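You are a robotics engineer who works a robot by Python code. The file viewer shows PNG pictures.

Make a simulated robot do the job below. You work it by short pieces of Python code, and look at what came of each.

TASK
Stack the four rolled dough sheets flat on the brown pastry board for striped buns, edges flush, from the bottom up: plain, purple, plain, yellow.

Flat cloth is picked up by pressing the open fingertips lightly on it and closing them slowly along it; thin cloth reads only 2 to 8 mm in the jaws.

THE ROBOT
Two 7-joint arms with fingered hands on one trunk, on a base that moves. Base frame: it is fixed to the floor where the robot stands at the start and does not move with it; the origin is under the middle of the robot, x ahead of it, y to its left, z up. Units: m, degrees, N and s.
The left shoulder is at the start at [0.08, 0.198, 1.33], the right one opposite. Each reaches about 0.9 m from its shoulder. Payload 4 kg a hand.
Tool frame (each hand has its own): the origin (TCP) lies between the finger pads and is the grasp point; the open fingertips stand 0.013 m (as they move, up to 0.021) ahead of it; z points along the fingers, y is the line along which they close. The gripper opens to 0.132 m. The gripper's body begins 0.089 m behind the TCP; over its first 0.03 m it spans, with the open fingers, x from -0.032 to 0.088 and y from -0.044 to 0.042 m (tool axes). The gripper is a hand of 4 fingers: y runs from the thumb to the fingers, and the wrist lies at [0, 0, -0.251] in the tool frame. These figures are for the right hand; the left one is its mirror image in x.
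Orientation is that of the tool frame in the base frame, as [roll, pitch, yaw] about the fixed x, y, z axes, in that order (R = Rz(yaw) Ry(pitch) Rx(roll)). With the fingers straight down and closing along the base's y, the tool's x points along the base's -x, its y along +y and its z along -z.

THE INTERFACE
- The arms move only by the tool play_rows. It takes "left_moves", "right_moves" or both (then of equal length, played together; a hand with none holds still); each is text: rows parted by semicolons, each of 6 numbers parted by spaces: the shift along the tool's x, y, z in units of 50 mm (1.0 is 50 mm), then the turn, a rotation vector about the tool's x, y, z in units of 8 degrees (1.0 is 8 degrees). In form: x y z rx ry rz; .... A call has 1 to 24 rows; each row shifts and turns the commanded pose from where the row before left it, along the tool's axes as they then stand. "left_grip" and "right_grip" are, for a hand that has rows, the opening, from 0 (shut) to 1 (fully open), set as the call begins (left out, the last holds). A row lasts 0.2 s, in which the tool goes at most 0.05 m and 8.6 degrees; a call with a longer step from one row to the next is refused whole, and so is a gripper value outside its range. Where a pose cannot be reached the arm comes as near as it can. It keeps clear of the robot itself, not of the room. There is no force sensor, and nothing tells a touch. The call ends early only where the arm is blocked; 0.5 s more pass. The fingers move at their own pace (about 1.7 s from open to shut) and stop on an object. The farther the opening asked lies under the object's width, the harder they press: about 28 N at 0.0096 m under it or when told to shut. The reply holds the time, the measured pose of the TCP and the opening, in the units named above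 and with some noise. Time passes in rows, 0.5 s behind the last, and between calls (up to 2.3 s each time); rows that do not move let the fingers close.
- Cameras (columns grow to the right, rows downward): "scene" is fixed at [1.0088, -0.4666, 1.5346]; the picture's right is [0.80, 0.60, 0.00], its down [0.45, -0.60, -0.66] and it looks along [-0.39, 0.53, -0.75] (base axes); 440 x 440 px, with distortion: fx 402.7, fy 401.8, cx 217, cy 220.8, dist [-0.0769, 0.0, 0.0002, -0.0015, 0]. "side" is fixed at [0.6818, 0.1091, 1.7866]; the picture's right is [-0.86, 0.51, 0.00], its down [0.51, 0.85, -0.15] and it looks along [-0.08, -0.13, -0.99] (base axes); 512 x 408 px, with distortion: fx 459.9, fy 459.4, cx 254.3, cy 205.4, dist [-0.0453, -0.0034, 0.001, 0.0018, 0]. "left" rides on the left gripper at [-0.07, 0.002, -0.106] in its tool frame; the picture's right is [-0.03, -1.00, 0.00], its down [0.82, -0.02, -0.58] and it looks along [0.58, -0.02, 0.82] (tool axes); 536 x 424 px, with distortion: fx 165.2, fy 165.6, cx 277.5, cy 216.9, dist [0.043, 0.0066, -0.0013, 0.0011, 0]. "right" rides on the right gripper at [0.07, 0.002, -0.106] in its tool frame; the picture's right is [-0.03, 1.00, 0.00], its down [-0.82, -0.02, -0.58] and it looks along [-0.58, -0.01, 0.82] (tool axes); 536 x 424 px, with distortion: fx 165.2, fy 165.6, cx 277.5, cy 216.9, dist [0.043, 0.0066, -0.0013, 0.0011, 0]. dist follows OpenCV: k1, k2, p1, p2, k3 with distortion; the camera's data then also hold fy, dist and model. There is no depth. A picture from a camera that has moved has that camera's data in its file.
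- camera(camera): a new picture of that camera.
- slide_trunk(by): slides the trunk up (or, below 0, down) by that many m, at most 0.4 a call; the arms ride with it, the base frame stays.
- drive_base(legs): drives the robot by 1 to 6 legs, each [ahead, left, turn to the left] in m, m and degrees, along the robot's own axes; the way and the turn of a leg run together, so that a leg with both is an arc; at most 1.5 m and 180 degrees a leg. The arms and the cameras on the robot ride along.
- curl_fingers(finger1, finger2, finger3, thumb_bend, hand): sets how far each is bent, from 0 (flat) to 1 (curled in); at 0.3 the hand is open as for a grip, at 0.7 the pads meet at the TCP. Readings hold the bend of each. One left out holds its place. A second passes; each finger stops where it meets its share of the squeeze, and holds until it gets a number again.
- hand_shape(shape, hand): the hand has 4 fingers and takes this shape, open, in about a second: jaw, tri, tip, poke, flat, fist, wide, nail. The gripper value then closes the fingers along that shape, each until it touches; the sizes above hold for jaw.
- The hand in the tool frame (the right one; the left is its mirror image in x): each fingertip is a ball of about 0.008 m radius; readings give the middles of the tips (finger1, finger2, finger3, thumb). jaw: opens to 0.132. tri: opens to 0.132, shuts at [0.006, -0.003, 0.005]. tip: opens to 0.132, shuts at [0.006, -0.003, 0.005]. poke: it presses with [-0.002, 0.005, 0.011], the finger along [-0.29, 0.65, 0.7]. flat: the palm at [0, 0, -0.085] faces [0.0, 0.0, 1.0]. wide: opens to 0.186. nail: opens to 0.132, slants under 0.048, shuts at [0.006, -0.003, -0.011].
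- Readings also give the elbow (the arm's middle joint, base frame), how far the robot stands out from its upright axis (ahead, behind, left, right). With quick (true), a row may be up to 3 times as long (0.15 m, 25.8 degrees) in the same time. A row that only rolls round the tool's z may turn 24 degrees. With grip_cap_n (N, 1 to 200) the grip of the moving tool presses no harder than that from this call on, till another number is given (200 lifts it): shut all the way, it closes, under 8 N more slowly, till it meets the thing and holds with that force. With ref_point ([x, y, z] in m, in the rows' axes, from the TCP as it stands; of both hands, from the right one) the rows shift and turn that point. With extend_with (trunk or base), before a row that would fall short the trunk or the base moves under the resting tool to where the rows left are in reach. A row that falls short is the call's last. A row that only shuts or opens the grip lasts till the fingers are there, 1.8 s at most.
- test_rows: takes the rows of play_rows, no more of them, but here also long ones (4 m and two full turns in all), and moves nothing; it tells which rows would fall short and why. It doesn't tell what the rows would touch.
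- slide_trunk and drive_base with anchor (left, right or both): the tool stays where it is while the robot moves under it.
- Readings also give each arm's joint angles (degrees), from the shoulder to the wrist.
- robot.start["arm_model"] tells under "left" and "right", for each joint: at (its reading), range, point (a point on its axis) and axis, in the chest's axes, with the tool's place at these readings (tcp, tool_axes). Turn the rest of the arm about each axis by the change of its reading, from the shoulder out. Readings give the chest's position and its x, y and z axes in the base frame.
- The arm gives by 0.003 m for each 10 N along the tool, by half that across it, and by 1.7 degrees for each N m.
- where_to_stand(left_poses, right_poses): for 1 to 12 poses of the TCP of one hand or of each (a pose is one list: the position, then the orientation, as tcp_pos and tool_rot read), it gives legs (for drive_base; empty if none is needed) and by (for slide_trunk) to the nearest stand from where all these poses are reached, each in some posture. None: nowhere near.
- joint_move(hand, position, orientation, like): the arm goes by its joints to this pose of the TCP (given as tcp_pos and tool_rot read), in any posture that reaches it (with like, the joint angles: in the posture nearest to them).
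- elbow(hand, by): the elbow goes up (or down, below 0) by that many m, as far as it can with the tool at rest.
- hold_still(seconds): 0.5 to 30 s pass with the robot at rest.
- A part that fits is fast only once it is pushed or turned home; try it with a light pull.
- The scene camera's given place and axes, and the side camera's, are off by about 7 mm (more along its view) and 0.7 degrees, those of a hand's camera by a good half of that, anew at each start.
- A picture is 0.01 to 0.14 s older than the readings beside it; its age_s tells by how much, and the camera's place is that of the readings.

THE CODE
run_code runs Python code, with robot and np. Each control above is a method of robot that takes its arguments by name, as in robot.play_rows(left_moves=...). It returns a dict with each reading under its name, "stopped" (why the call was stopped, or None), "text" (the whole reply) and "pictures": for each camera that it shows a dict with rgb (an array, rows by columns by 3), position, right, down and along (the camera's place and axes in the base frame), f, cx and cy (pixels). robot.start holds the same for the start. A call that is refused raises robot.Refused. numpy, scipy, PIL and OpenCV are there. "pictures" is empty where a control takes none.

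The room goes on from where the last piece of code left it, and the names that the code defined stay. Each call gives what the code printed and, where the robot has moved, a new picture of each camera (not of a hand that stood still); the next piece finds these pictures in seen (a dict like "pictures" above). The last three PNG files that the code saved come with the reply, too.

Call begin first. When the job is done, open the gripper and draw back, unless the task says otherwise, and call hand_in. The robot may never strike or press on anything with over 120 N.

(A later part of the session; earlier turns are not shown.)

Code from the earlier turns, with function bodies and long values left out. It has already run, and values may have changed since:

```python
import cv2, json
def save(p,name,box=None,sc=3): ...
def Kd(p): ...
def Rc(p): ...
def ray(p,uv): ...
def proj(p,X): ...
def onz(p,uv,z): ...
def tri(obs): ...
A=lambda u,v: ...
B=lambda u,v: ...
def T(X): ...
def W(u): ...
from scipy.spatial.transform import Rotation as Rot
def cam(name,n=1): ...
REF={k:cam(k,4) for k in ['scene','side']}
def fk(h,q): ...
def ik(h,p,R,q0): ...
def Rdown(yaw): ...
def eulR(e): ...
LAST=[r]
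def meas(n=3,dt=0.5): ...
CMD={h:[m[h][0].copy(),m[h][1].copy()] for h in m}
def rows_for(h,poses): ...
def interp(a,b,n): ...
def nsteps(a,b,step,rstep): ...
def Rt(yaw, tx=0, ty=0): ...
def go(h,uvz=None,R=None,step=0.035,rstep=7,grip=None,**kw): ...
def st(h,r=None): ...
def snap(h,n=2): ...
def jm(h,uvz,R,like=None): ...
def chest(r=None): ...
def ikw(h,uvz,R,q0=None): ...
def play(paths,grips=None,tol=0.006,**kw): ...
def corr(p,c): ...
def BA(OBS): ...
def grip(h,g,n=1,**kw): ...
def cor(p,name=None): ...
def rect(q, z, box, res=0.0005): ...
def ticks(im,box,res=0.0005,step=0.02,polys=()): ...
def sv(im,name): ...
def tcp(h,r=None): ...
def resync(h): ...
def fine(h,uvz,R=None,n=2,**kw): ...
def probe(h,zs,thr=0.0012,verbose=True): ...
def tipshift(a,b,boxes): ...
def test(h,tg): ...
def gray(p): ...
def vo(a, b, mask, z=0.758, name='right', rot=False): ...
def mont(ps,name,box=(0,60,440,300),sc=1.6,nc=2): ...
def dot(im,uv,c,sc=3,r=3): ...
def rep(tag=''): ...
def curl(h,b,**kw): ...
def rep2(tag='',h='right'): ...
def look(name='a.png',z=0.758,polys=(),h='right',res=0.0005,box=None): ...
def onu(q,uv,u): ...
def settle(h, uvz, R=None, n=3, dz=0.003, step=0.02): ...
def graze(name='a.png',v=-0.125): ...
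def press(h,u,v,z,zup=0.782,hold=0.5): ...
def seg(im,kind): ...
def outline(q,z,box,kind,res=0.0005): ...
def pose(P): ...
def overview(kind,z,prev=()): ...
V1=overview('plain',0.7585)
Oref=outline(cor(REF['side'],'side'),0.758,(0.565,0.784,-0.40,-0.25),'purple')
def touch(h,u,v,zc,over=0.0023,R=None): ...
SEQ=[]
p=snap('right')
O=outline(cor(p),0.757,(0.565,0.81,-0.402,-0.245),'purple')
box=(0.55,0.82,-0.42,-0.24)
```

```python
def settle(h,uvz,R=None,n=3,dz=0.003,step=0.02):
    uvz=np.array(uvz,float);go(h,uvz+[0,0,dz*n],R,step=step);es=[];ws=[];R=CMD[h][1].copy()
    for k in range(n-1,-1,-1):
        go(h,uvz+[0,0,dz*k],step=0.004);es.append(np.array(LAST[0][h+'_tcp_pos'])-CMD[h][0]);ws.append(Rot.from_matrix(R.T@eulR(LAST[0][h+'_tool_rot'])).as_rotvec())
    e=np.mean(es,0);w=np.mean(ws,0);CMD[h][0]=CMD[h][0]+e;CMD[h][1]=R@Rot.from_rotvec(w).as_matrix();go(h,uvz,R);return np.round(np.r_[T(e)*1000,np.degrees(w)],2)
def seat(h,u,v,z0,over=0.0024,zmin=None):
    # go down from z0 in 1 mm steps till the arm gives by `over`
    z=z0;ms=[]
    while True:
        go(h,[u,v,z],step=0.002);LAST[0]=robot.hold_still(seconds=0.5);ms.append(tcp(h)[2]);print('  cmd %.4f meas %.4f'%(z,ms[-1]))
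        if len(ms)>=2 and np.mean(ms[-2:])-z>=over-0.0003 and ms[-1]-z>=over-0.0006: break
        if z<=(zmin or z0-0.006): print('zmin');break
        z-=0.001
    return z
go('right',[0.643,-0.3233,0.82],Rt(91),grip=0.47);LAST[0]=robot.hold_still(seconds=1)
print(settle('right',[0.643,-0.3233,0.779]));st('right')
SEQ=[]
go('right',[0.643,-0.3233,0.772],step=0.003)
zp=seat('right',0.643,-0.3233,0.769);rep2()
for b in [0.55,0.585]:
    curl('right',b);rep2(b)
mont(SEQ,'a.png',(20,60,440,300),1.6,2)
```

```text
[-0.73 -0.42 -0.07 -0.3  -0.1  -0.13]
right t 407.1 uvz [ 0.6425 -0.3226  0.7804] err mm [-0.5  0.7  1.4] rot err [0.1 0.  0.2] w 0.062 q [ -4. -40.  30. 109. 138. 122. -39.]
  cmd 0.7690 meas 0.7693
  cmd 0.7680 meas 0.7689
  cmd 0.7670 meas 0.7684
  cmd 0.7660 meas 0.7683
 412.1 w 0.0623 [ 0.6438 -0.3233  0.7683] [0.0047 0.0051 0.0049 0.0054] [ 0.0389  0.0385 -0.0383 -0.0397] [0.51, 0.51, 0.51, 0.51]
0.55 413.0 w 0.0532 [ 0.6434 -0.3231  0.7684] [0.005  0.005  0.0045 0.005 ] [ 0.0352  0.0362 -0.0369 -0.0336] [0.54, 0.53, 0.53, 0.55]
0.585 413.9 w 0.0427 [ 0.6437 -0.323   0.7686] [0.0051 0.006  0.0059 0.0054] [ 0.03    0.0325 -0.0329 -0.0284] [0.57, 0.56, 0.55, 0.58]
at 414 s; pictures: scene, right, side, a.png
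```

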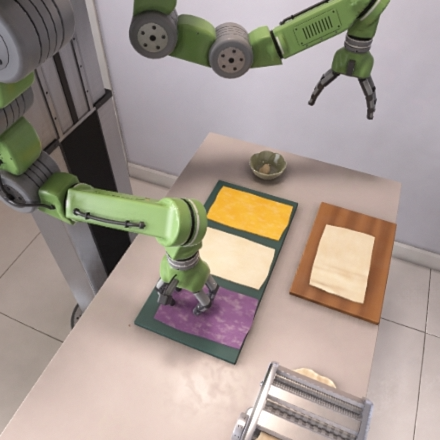

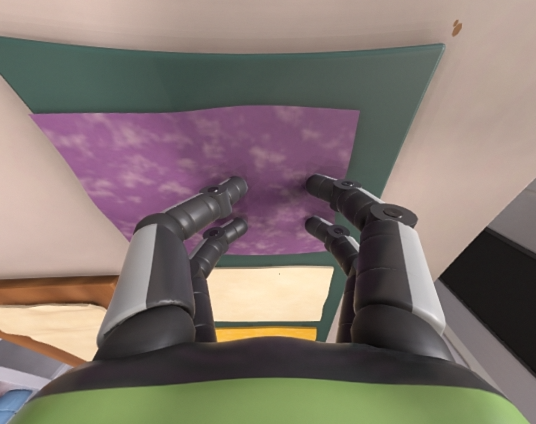

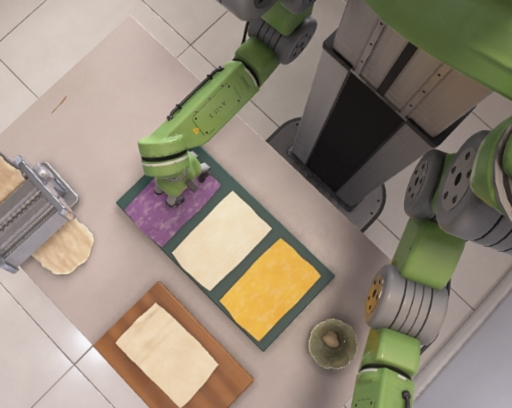

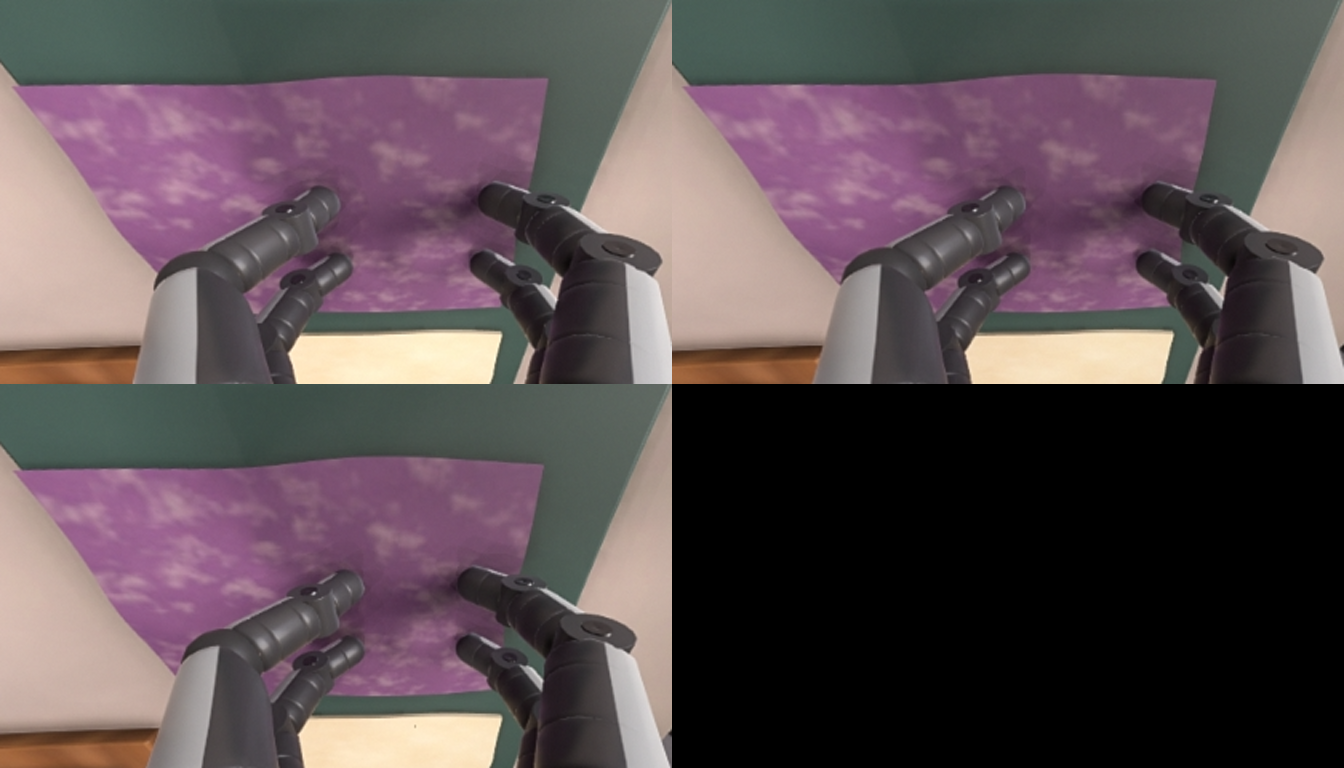

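```python
SEQ=[]
go('right',[0.643,-0.3233,0.7645],step=0.001);LAST[0]=robot.hold_still(seconds=0.5);rep2();st('right')
for b in [0.61,0.635]:
    curl('right',b);rep2(b)
mont(SEQ,'a.png',(20,60,440,300),1.6,2)
```

```text
414.9 w 0.0429 [ 0.644  -0.3229  0.7685] [0.0051 0.006  0.0064 0.0054] [ 0.03    0.0325 -0.0319 -0.0284] [0.57, 0.55, 0.55, 0.58]
right t 414.9 uvz [ 0.644  -0.3229  0.7685] err mm [1.  0.4 4. ] rot err [ 0.1 -0.1  0.2] w 0.0429 q [ -3. -39.  28. 108. 140. 119. -38.]
0.61 415.8 w 0.0316 [ 0.6453 -0.3221  0.7698] [0.0052 0.0061 0.0054 0.0046] [ 0.0234  0.0276 -0.0284 -0.023 ] [0.61, 0.58, 0.57, 0.6]
0.635 416.7 w 0.025 [ 0.6458 -0.3227  0.7688] [0.0059 0.0048 0.0061 0.0045] [ 0.0209  0.0208 -0.0258 -0.019 ] [0.62, 0.62, 0.59, 0.63]
at 417 s; pictures: scene, right, side, a.png
```

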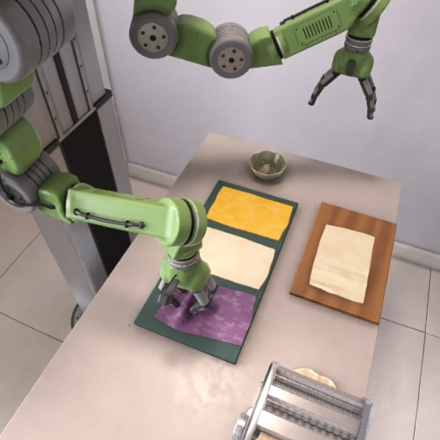

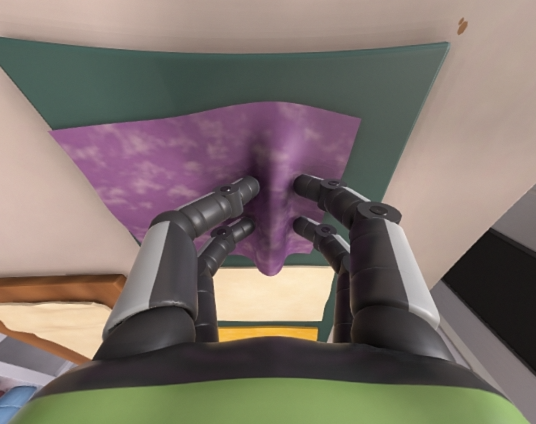

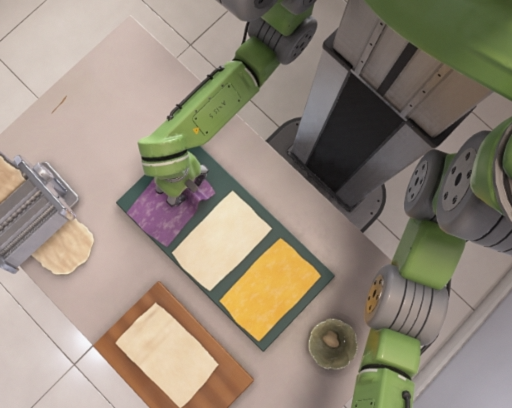

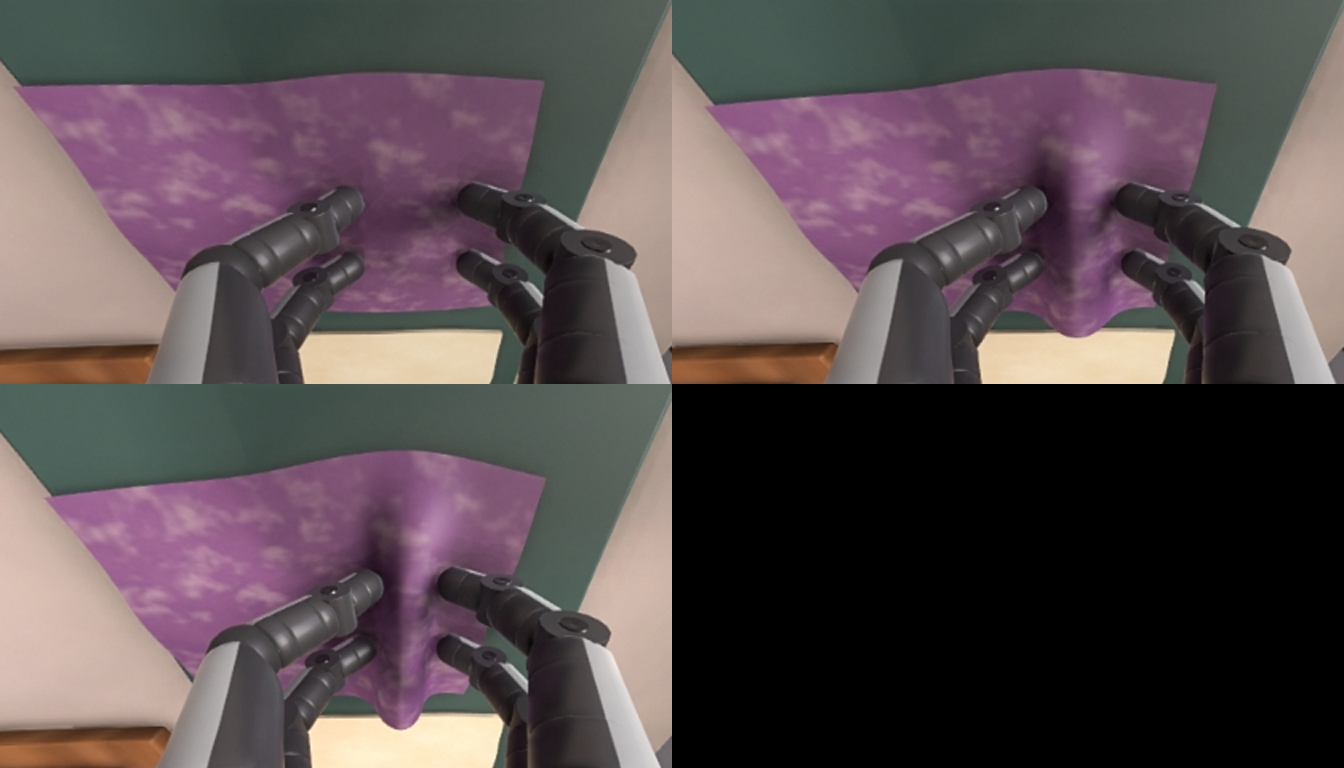

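```python
SEQ=[]
go('right',[0.643,-0.3233,0.7655],step=0.001)
for b in [0.59,0.555,0.535]:
    curl('right',b);rep2(b)
go('right',[0.643,-0.3233,0.782],step=0.003);rep2()
mont(SEQ,'b.png',(20,60,440,300),1.6,2)
go('right',[0.66,-0.3237,0.85],grip=1.0);LAST[0]=robot.hold_still(seconds=1)
p=snap('right')
O=outline(cor(p),0.757,(0.565,0.81,-0.402,-0.245),'purple');print(pose(O))
sv(ticks(rect(cor(p),0.757,box,0.0003),box,0.0003,polys=[(Oref,(255,0,0)),(O,(0,255,0))]),'a.png')
```

```text
0.59 418.0 w 0.0345 [ 0.6444 -0.322   0.7684] [0.0048 0.0049 0.0049 0.0044] [ 0.0231  0.0237 -0.027  -0.0256] [0.61, 0.61, 0.59, 0.59]
0.555 418.9 w 0.047 [ 0.6444 -0.3237  0.7675] [0.0049 0.0044 0.0046 0.0053] [ 0.0295  0.0313 -0.0309 -0.0321] [0.57, 0.56, 0.57, 0.55]
0.535 419.8 w 0.0526 [ 0.6437 -0.3221  0.7687] [0.0052 0.0046 0.0046 0.0047] [ 0.032   0.0334 -0.0325 -0.0369] [0.56, 0.55, 0.55, 0.53]
 421.4 w 0.056 [ 0.6421 -0.3237  0.7829] [0.0059 0.006  0.0059 0.0047] [ 0.0347  0.0363 -0.0349 -0.0369] [0.53, 0.53, 0.53, 0.53]
{'c': array([ 0.6856, -0.3204]), 'ang': np.float64(3.627291153337713), 'area': 24809.25, 'corners': array([[ 0.778 , -0.2525],
       [ 0.786 , -0.373 ],
       [ 0.592 , -0.3855],
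       [ 0.5865, -0.2645]])}
at 425 s; pictures: scene, right, side, b.png, a.png
```

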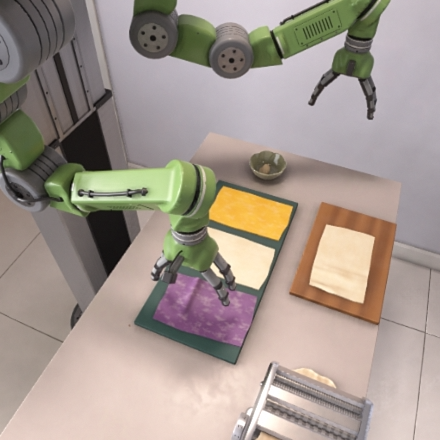

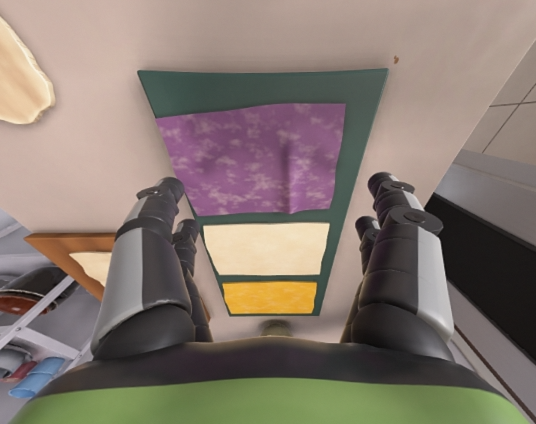

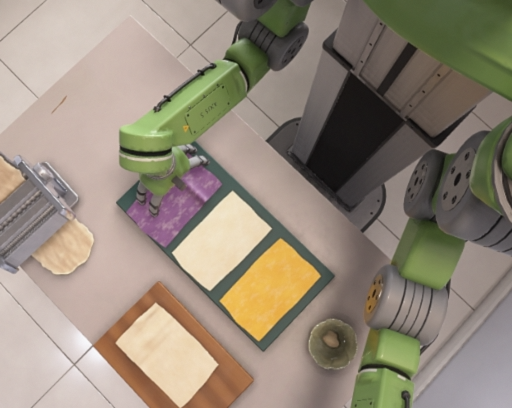

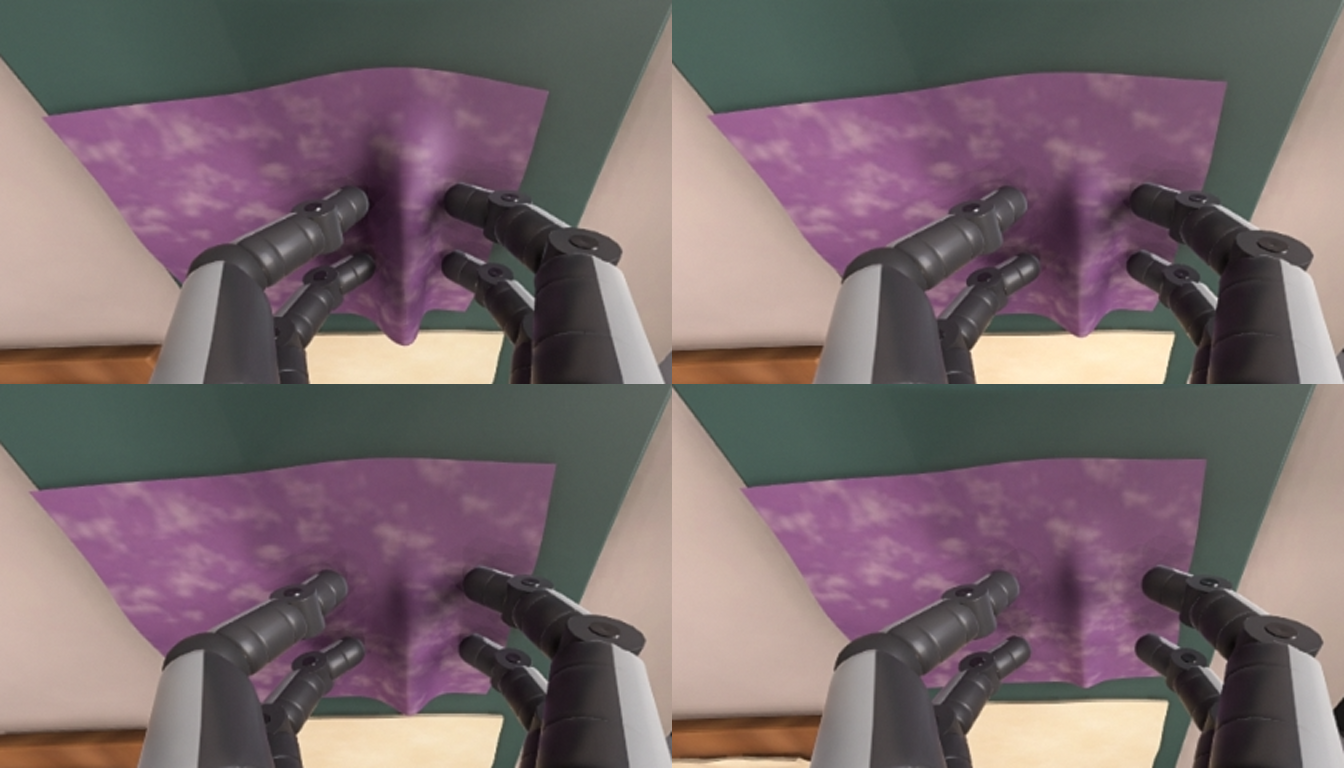

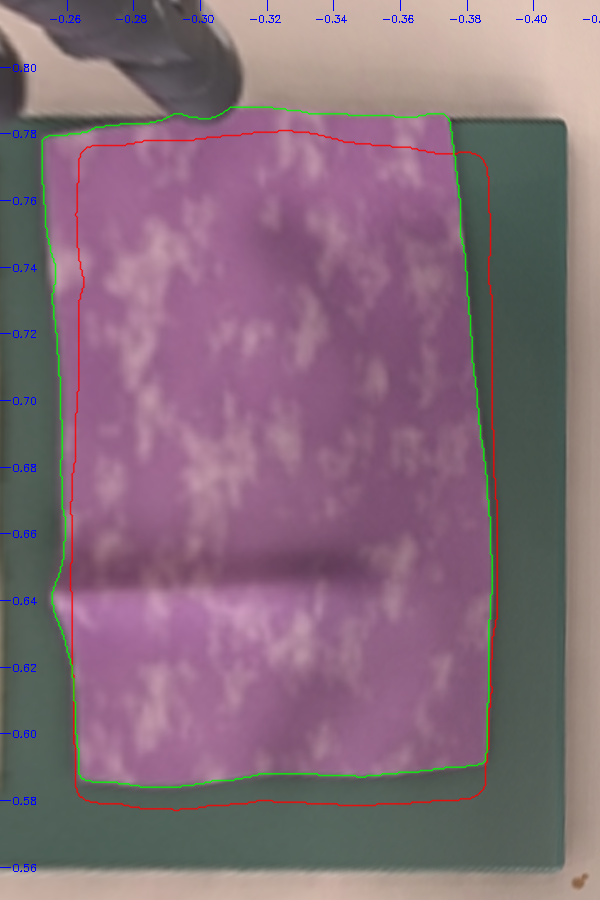

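```python
go('right',[0.645,-0.3245,0.82],Rt(92.5),grip=0.47);LAST[0]=robot.hold_still(seconds=1)
print(settle('right',[0.645,-0.3245,0.779],Rt(92.5,0,-0.4)));st('right')
SEQ=[]
go('right',[0.645,-0.3245,0.771],step=0.003)
zp=seat('right',0.645,-0.3245,0.768,over=0.0035);rep2();st('right')
for b,a in [(0.53,0.545),(0.555,0.575),(0.58,0.60)]:
    curl('right',b,finger1=a,thumb_bend=a);rep2(b)
mont(SEQ,'a.png',(20,60,440,300),1.6,2)
```

```text
[ 0.22  1.12  1.17  0.17 -0.07  0.2 ]
right t 429.9 uvz [ 0.6453 -0.3257  0.7799] err mm [ 0.3 -1.2  0.9] rot err [ 0.2 -0.1  0.2] w 0.0615 q [ -2. -40.  29. 109. 138. 122. -42.]
  cmd 0.7680 meas 0.7680
  cmd 0.7670 meas 0.7686
  cmd 0.7660 meas 0.7686
  cmd 0.7650 meas 0.7685
 435.0 w 0.0624 [ 0.6452 -0.3246  0.7685] [0.0045 0.0044 0.0051 0.0048] [ 0.0388  0.0387 -0.0394 -0.0387] [0.51, 0.51, 0.51, 0.51]
right t 435.0 uvz [ 0.6452 -0.3246  0.7685] err mm [ 0.2 -0.1  3.5] rot err [-0.2  0.2  0.2] w 0.0624 q [ -3. -39.  28. 108. 139. 120. -41.]
0.53 435.9 w 0.0596 [ 0.6451 -0.3246  0.7684] [0.0045 0.0054 0.0051 0.0058] [ 0.0388  0.0378 -0.0394 -0.0357] [0.51, 0.52, 0.51, 0.53]
0.555 436.8 w 0.0526 [ 0.6447 -0.3245  0.7686] [0.0048 0.0047 0.0053 0.0047] [ 0.0375  0.0356 -0.035  -0.0304] [0.53, 0.54, 0.54, 0.56]
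0.58 437.7 w 0.0437 [ 0.645  -0.3238  0.7684] [0.0059 0.004  0.0056 0.0054] [ 0.0345  0.0308 -0.0298 -0.0256] [0.54, 0.56, 0.56, 0.6]
at 438 s; pictures: scene, right, side, a.png
```

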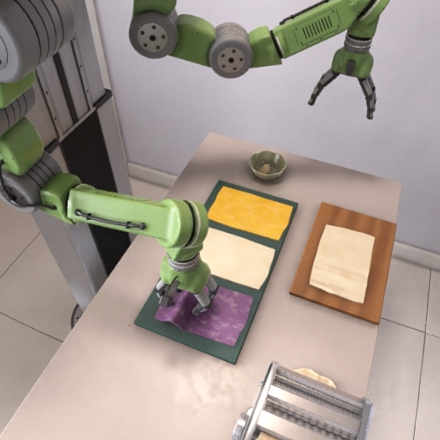

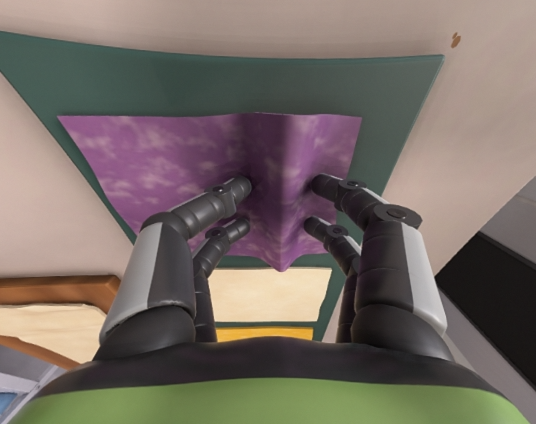

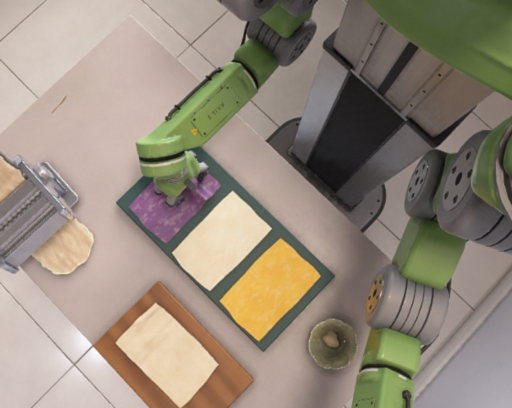

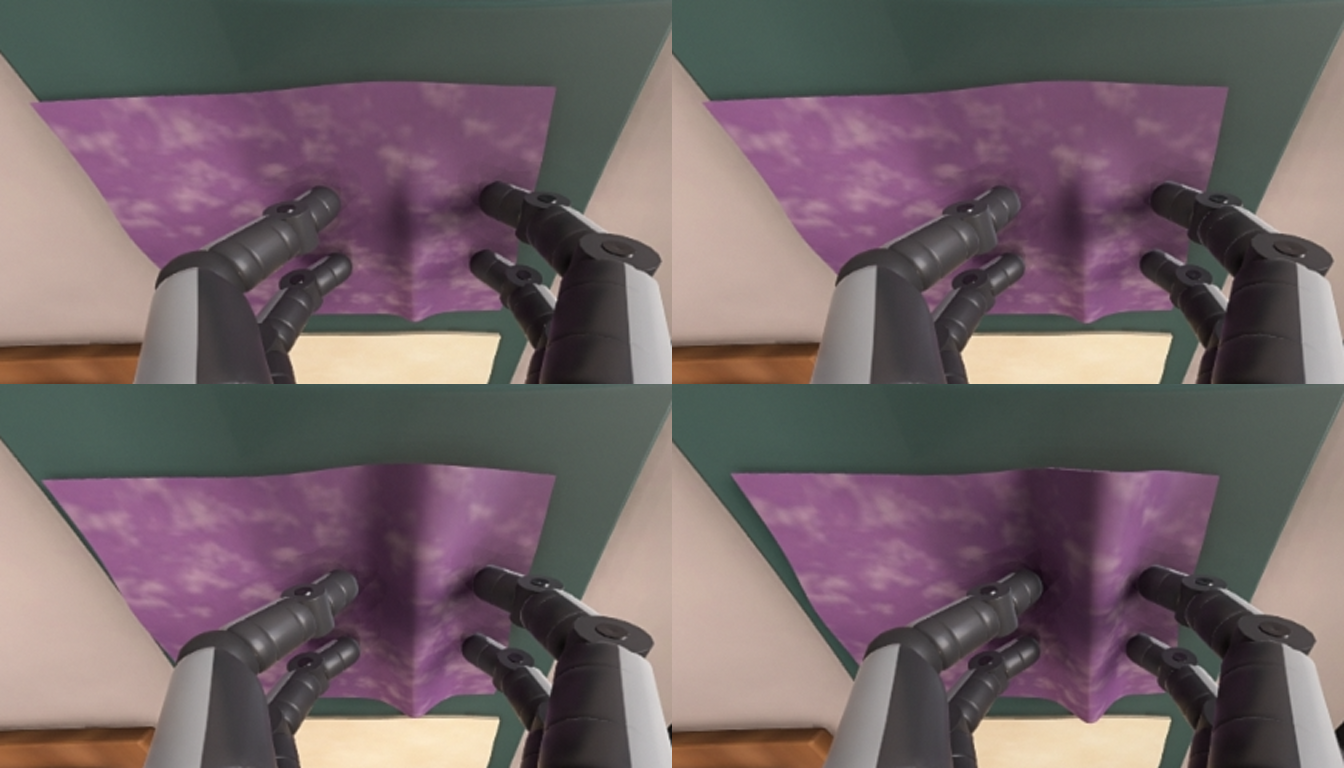

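```python
SEQ=[]
go('right',[0.645,-0.3245,0.766],step=0.001)
for b,a in [(0.61,0.615),(0.64,0.64),(0.67,0.67),(0.70,0.70),(0.72,0.72)]:
    curl('right',b,finger1=a+0.005,thumb_bend=a);rep2(b)
mont(SEQ,'a.png',(20,60,440,300),1.1,3)
p=snap('right');PK2=p
sv(ticks(rect(cor(p),0.757,box,0.0003),box,0.0003,polys=[(O,(0,255,0))]),'b.png')
```

```text
0.61 438.9 w 0.0329 [ 0.6453 -0.325   0.7686] [0.0061 0.0065 0.0061 0.0055] [ 0.0248  0.0238 -0.0248 -0.0225] [0.6, 0.6, 0.59, 0.61]
0.64 439.8 w 0.0257 [ 0.6445 -0.3249  0.7686] [0.006  0.0061 0.0059 0.006 ] [ 0.0211  0.0178 -0.0202 -0.0191] [0.62, 0.64, 0.62, 0.64]
0.67 440.7 w 0.0174 [ 0.643  -0.3242  0.7704] [0.0062 0.0061 0.0048 0.007 ] [ 0.0192  0.0135 -0.0141 -0.0128] [0.63, 0.66, 0.67, 0.68]
0.7 441.6 w 0.0094 [ 0.6426 -0.3243  0.7706] [0.0073 0.0065 0.0062 0.005 ] [ 0.0169  0.0101 -0.0098 -0.0095] [0.65, 0.68, 0.68, 0.69]
0.72 442.5 w 0.0052 [ 0.6445 -0.3246  0.7693] [0.0046 0.0048 0.0046 0.0044] [ 0.0125  0.0102 -0.0101 -0.0081] [0.67, 0.69, 0.69, 0.69]
at 444 s; pictures: scene, right, side, a.png, b.png
```

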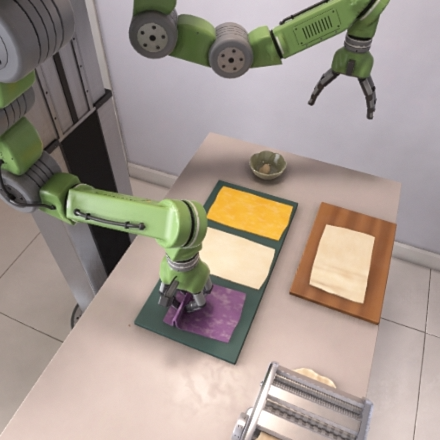

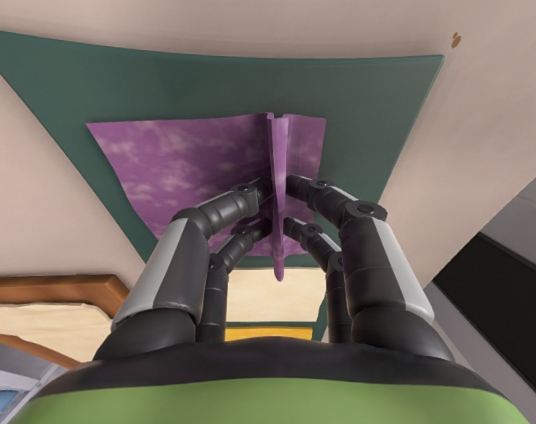

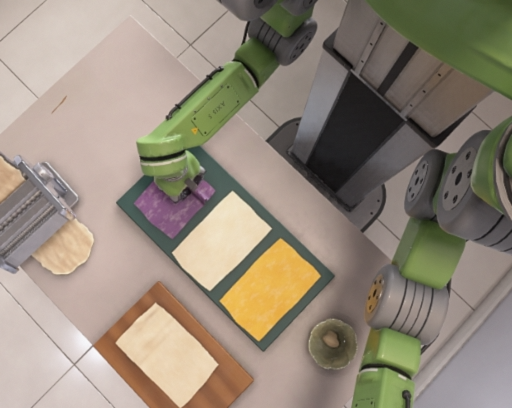

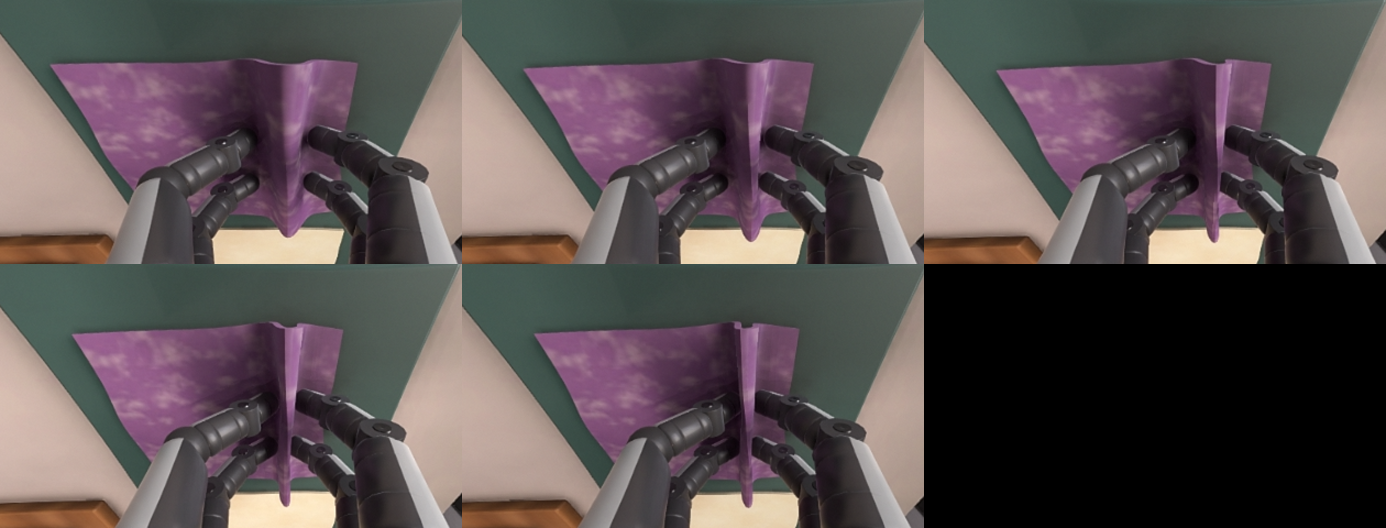

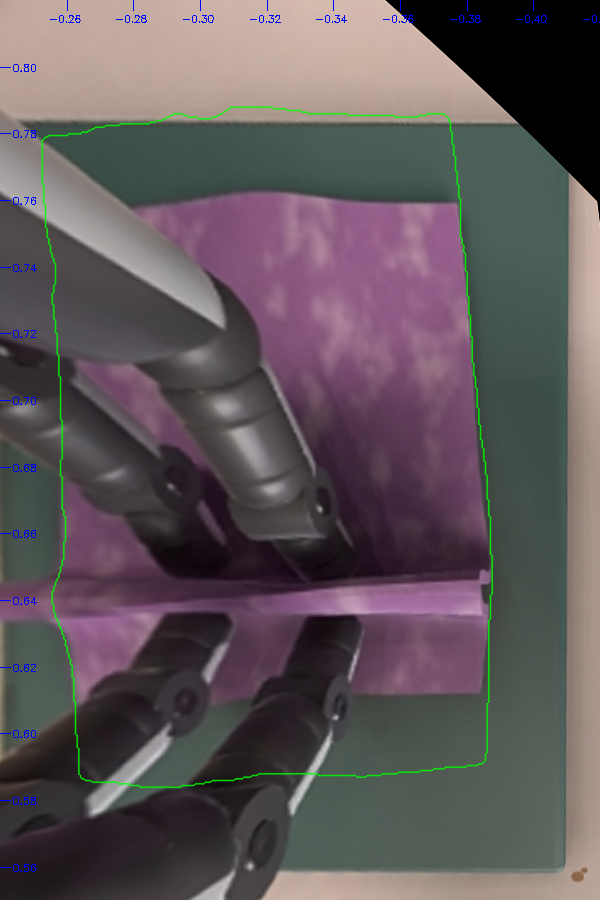

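```python
SEQ=[];SC=[]
go('right',[0.646,-0.3245,0.782],step=0.003);go('right',[0.650,-0.3243,0.80],Rt(92.5),step=0.005);rep2()
for u,z in [(0.665,0.83),(0.69,0.86),(0.715,0.89),(0.725,0.925)]:
    go('right',[u,-0.323,z],step=0.008);rep2();SC.append(cam('scene'))
mont(SC,'b.png',(130,170,290,360),2.2,4)
go('right',[0.9335,0.03,0.92],Rt(179.5),step=0.012,rstep=3.5);LAST[0]=robot.hold_still(seconds=1.0);st('right')
P1={k:V1[k] for k in ('side','hand','scene')}
L=look('a.png',0.7585,[(P1['hand'],(255,0,0))])
```

```text
446.4 w 0.005 [ 0.6507 -0.3258  0.7985] [0.005  0.0048 0.0046 0.0044] [ 0.0121  0.0102 -0.0101 -0.0081] [0.67, 0.69, 0.69, 0.69]
 448.0 w 0.005 [ 0.6655 -0.3231  0.8289] [0.005  0.0048 0.0046 0.0044] [ 0.0121  0.0102 -0.0101 -0.0081] [0.67, 0.69, 0.69, 0.69]
 449.7 w 0.005 [ 0.6903 -0.3228  0.8593] [0.005  0.0048 0.0046 0.0044] [ 0.0121  0.0102 -0.0101 -0.0081] [0.68, 0.69, 0.69, 0.69]
 451.9 w 0.005 [ 0.7157 -0.324   0.8893] [0.005  0.0048 0.0046 0.0044] [ 0.0121  0.0102 -0.0101 -0.0081] [0.68, 0.69, 0.69, 0.69]
 455.2 w 0.005 [ 0.7252 -0.3234  0.9239] [0.005  0.0048 0.0046 0.0044] [ 0.0121  0.0102 -0.0101 -0.0081] [0.68, 0.69, 0.69, 0.69]
right t 467.5 uvz [0.933  0.0292 0.9208] err mm [-0.5 -0.8  0.8] rot err [-0.3  0.1 -0.2] w 0.0046 q [-37.  53.  15.  23. 144. 110. -89.]
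at 469 s; pictures: scene, right, side, b.png, a.png
```

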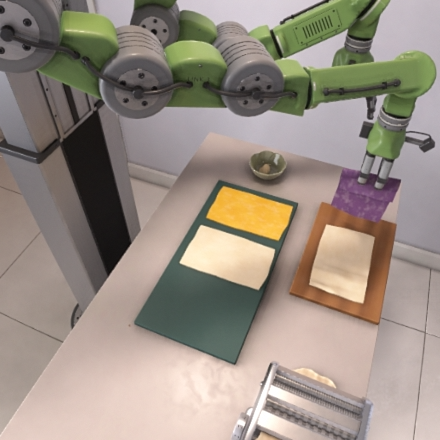

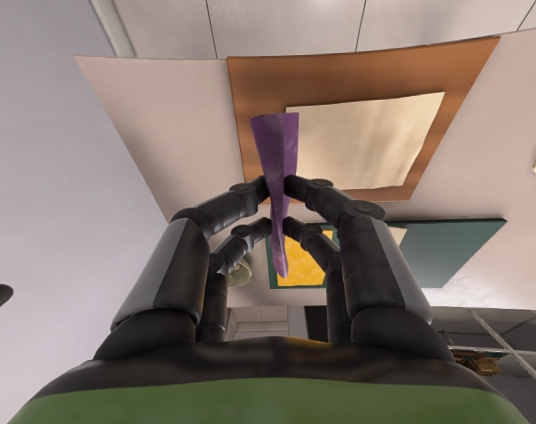

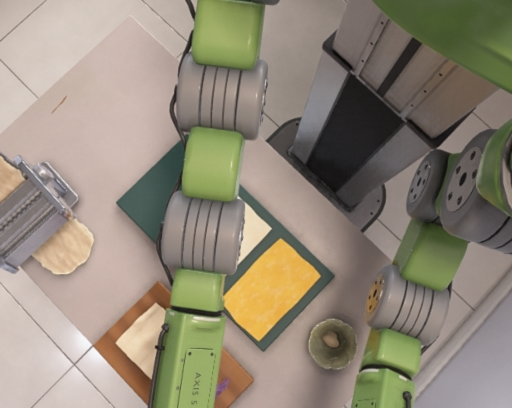

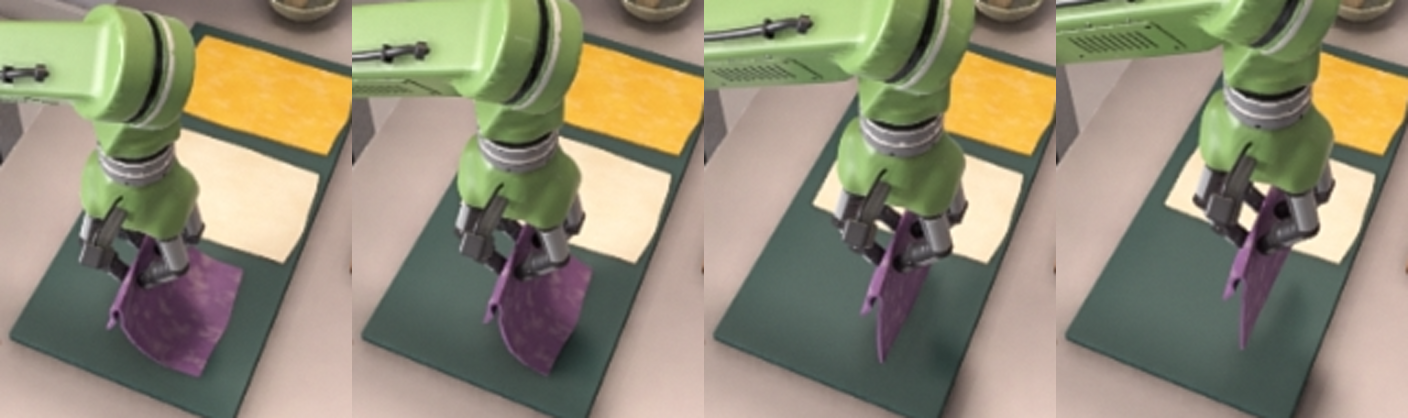

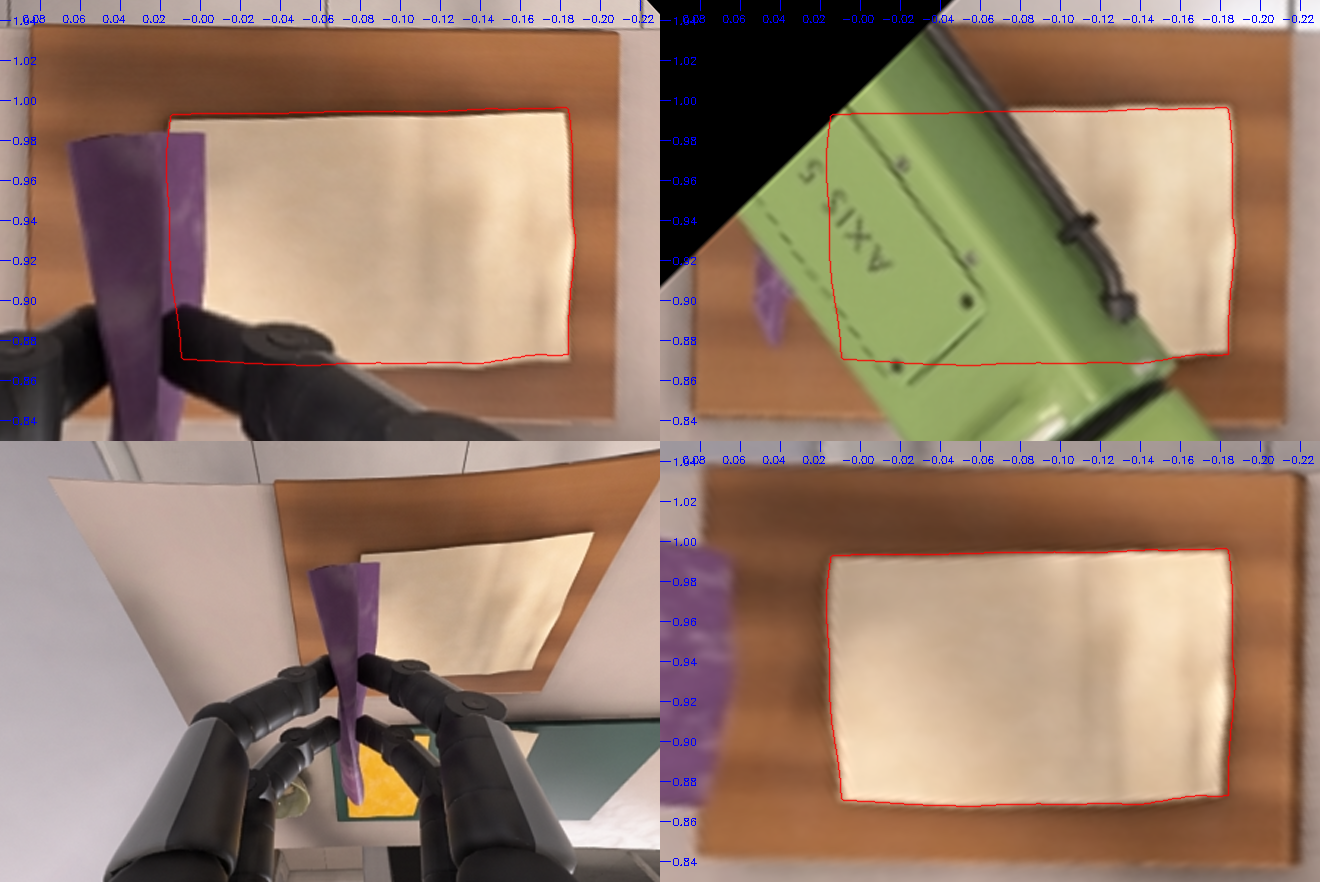

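```python
def look(name='a.png',z=0.7585,refs=(),h='right',res=0.0004,box=(0.85,1.02,-0.205,0.055)):
    p=snap(h);sd=cam('side',3);sc=cam('scene',3);cols=[(255,0,0),(0,255,0),(0,0,255)]
    ims=[ticks(rect(q,z,box,res),box,res,polys=[(o[nm],c) for o,c in zip(refs,cols)]) for nm,q in (('hand',cor(p)),('side',cor(sd,'side')),('scene',cor(sc,'scene')))]
    raw=cv2.resize(np.asarray(p['rgb'],np.float32)[60:300,70:437],(ims[0].shape[1],ims[0].shape[0]),interpolation=cv2.INTER_CUBIC)
    sv(np.vstack([np.hstack([ims[0],ims[1]]),np.hstack([raw,ims[2]])]),name)
    return p,sd,sc
SEQ=[];SC=[]
U=0.9335
resync('right');go('right',[U,0.031,0.897],step=0.006)
for v,z in [(0.021,0.881),(0.0,0.869),(-0.027,0.854),(-0.057,0.83),(-0.080,0.807)]:
    go('right',[U,v,z],step=0.006);rep2()
mont(SEQ,'b.png',(100,50,420,280),1.4,3)
L=look('a.png',0.760,[P1])
```

```text
471.5 w 0.0046 [0.9337 0.0211 0.8801] [0.0044 0.0048 0.0046 0.0044] [ 0.0107  0.0102 -0.0101 -0.0081] [0.68, 0.69, 0.69, 0.69]
 474.2 w 0.0046 [ 0.9349 -0.0008  0.8685] [0.0044 0.0048 0.0046 0.0044] [ 0.0107  0.0102 -0.0101 -0.0081] [0.68, 0.69, 0.69, 0.69]
 476.8 w 0.0046 [ 0.9329 -0.0268  0.8548] [0.0044 0.0048 0.0046 0.0044] [ 0.0107  0.0102 -0.0101 -0.0081] [0.68, 0.69, 0.69, 0.69]
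 479.4 w 0.0046 [ 0.9342 -0.0558  0.8297] [0.0044 0.0048 0.0046 0.0044] [ 0.0107  0.0102 -0.0101 -0.0081] [0.68, 0.69, 0.69, 0.69]
 481.1 w 0.0046 [ 0.9332 -0.0784  0.8075] [0.0044 0.0048 0.0046 0.0044] [ 0.0107  0.0102 -0.0101 -0.0081] [0.68, 0.69, 0.69, 0.69]
at 482 s; pictures: scene, right, side, b.png, a.png
```

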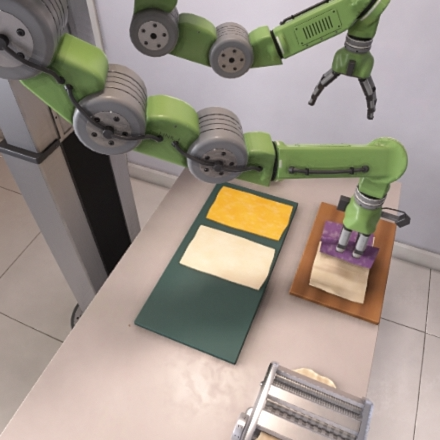

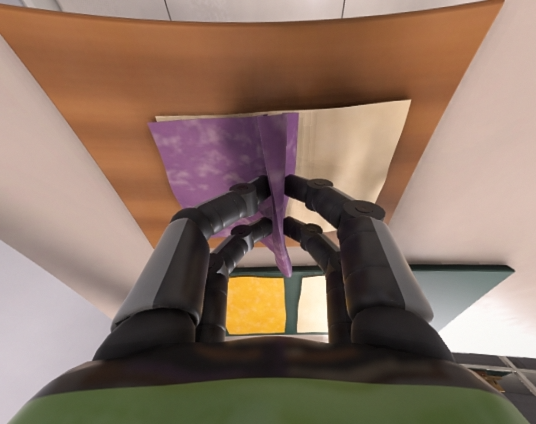

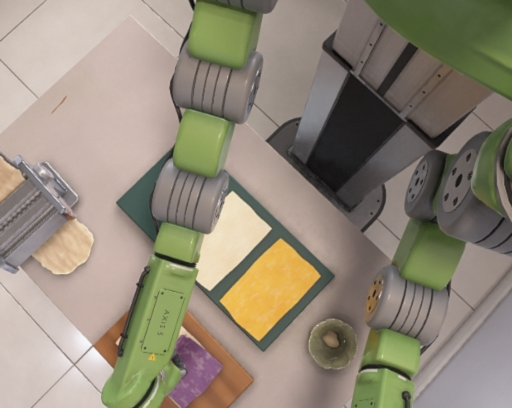

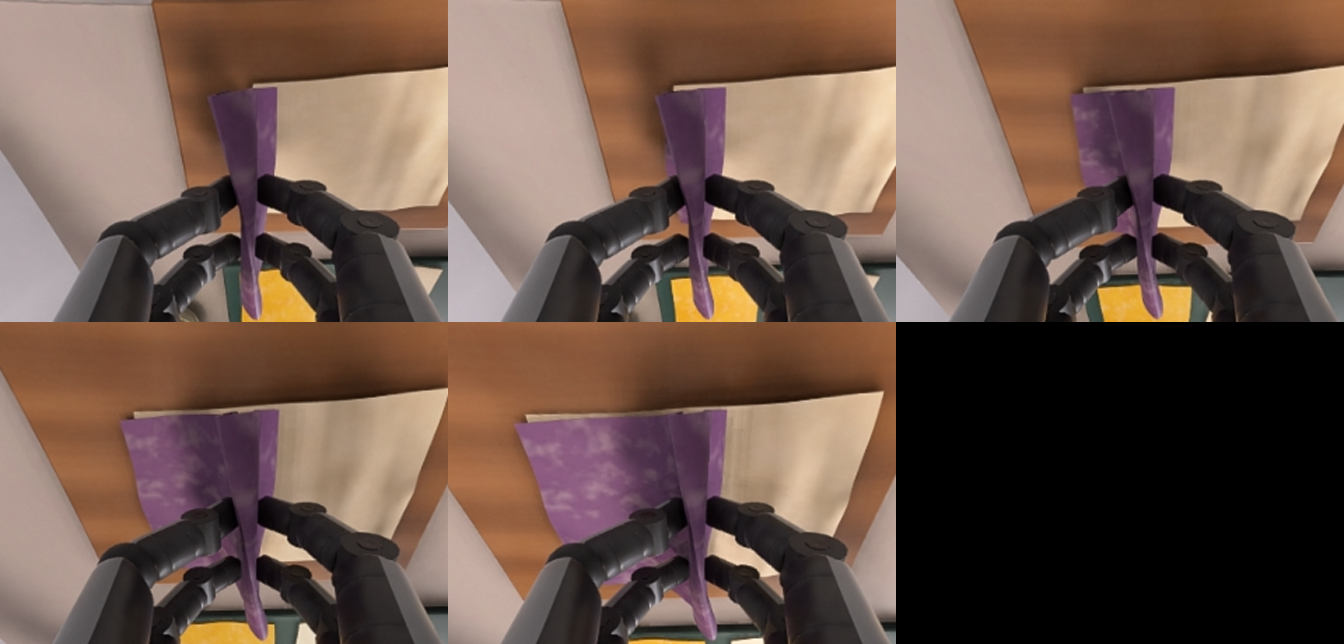

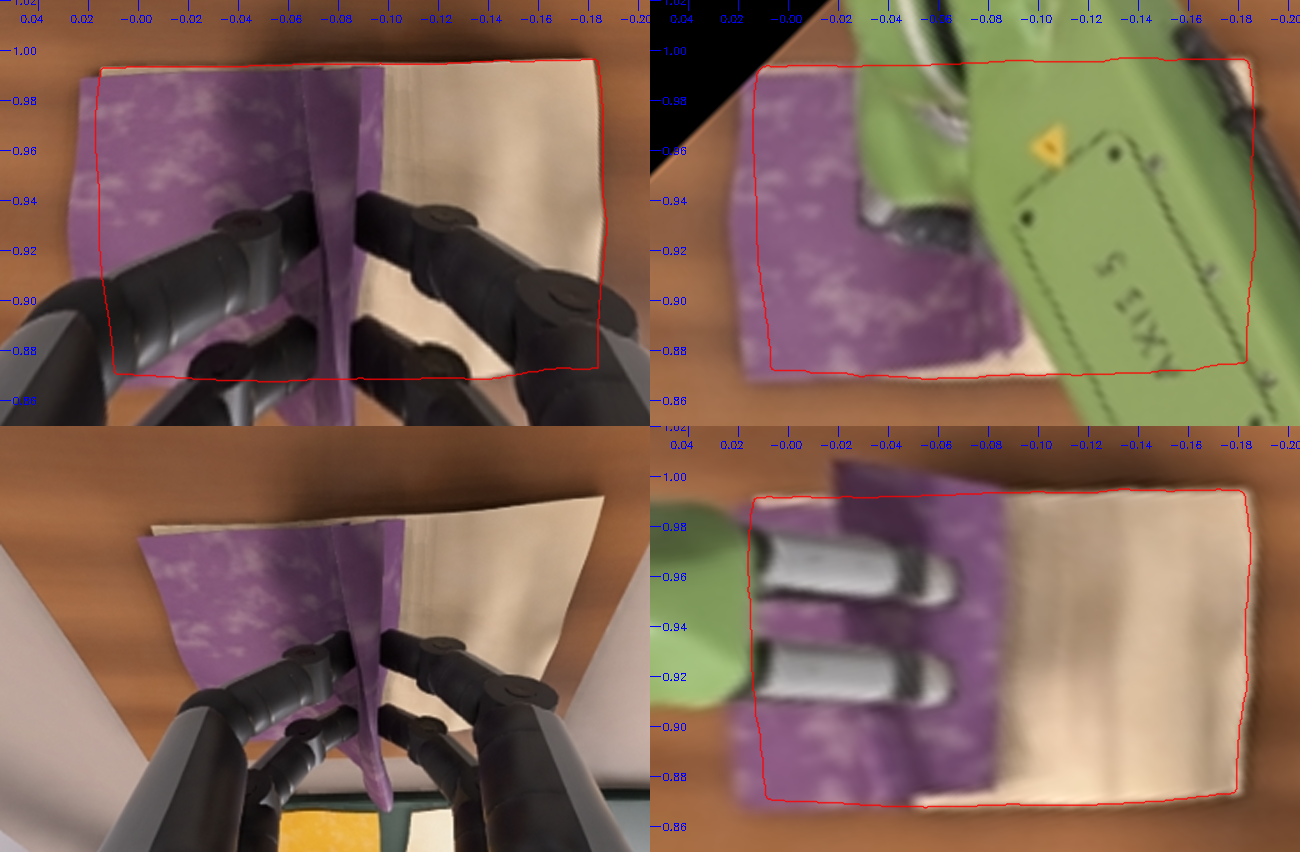

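```python
go('right',[0.9345,-0.0915,0.806],Rt(177.8),step=0.002,rstep=0.4);st('right')
L=look('a.png',0.760,[P1])
```

```text
right t 484.1 uvz [ 0.9338 -0.0916  0.8064] err mm [-0.7 -0.1  0.4] rot err [-0.3  0.  -0.4] w 0.0046 q [-27.  34.  17.  37. 146. 106. -96.]
at 485 s; pictures: scene, right, side, a.png
```

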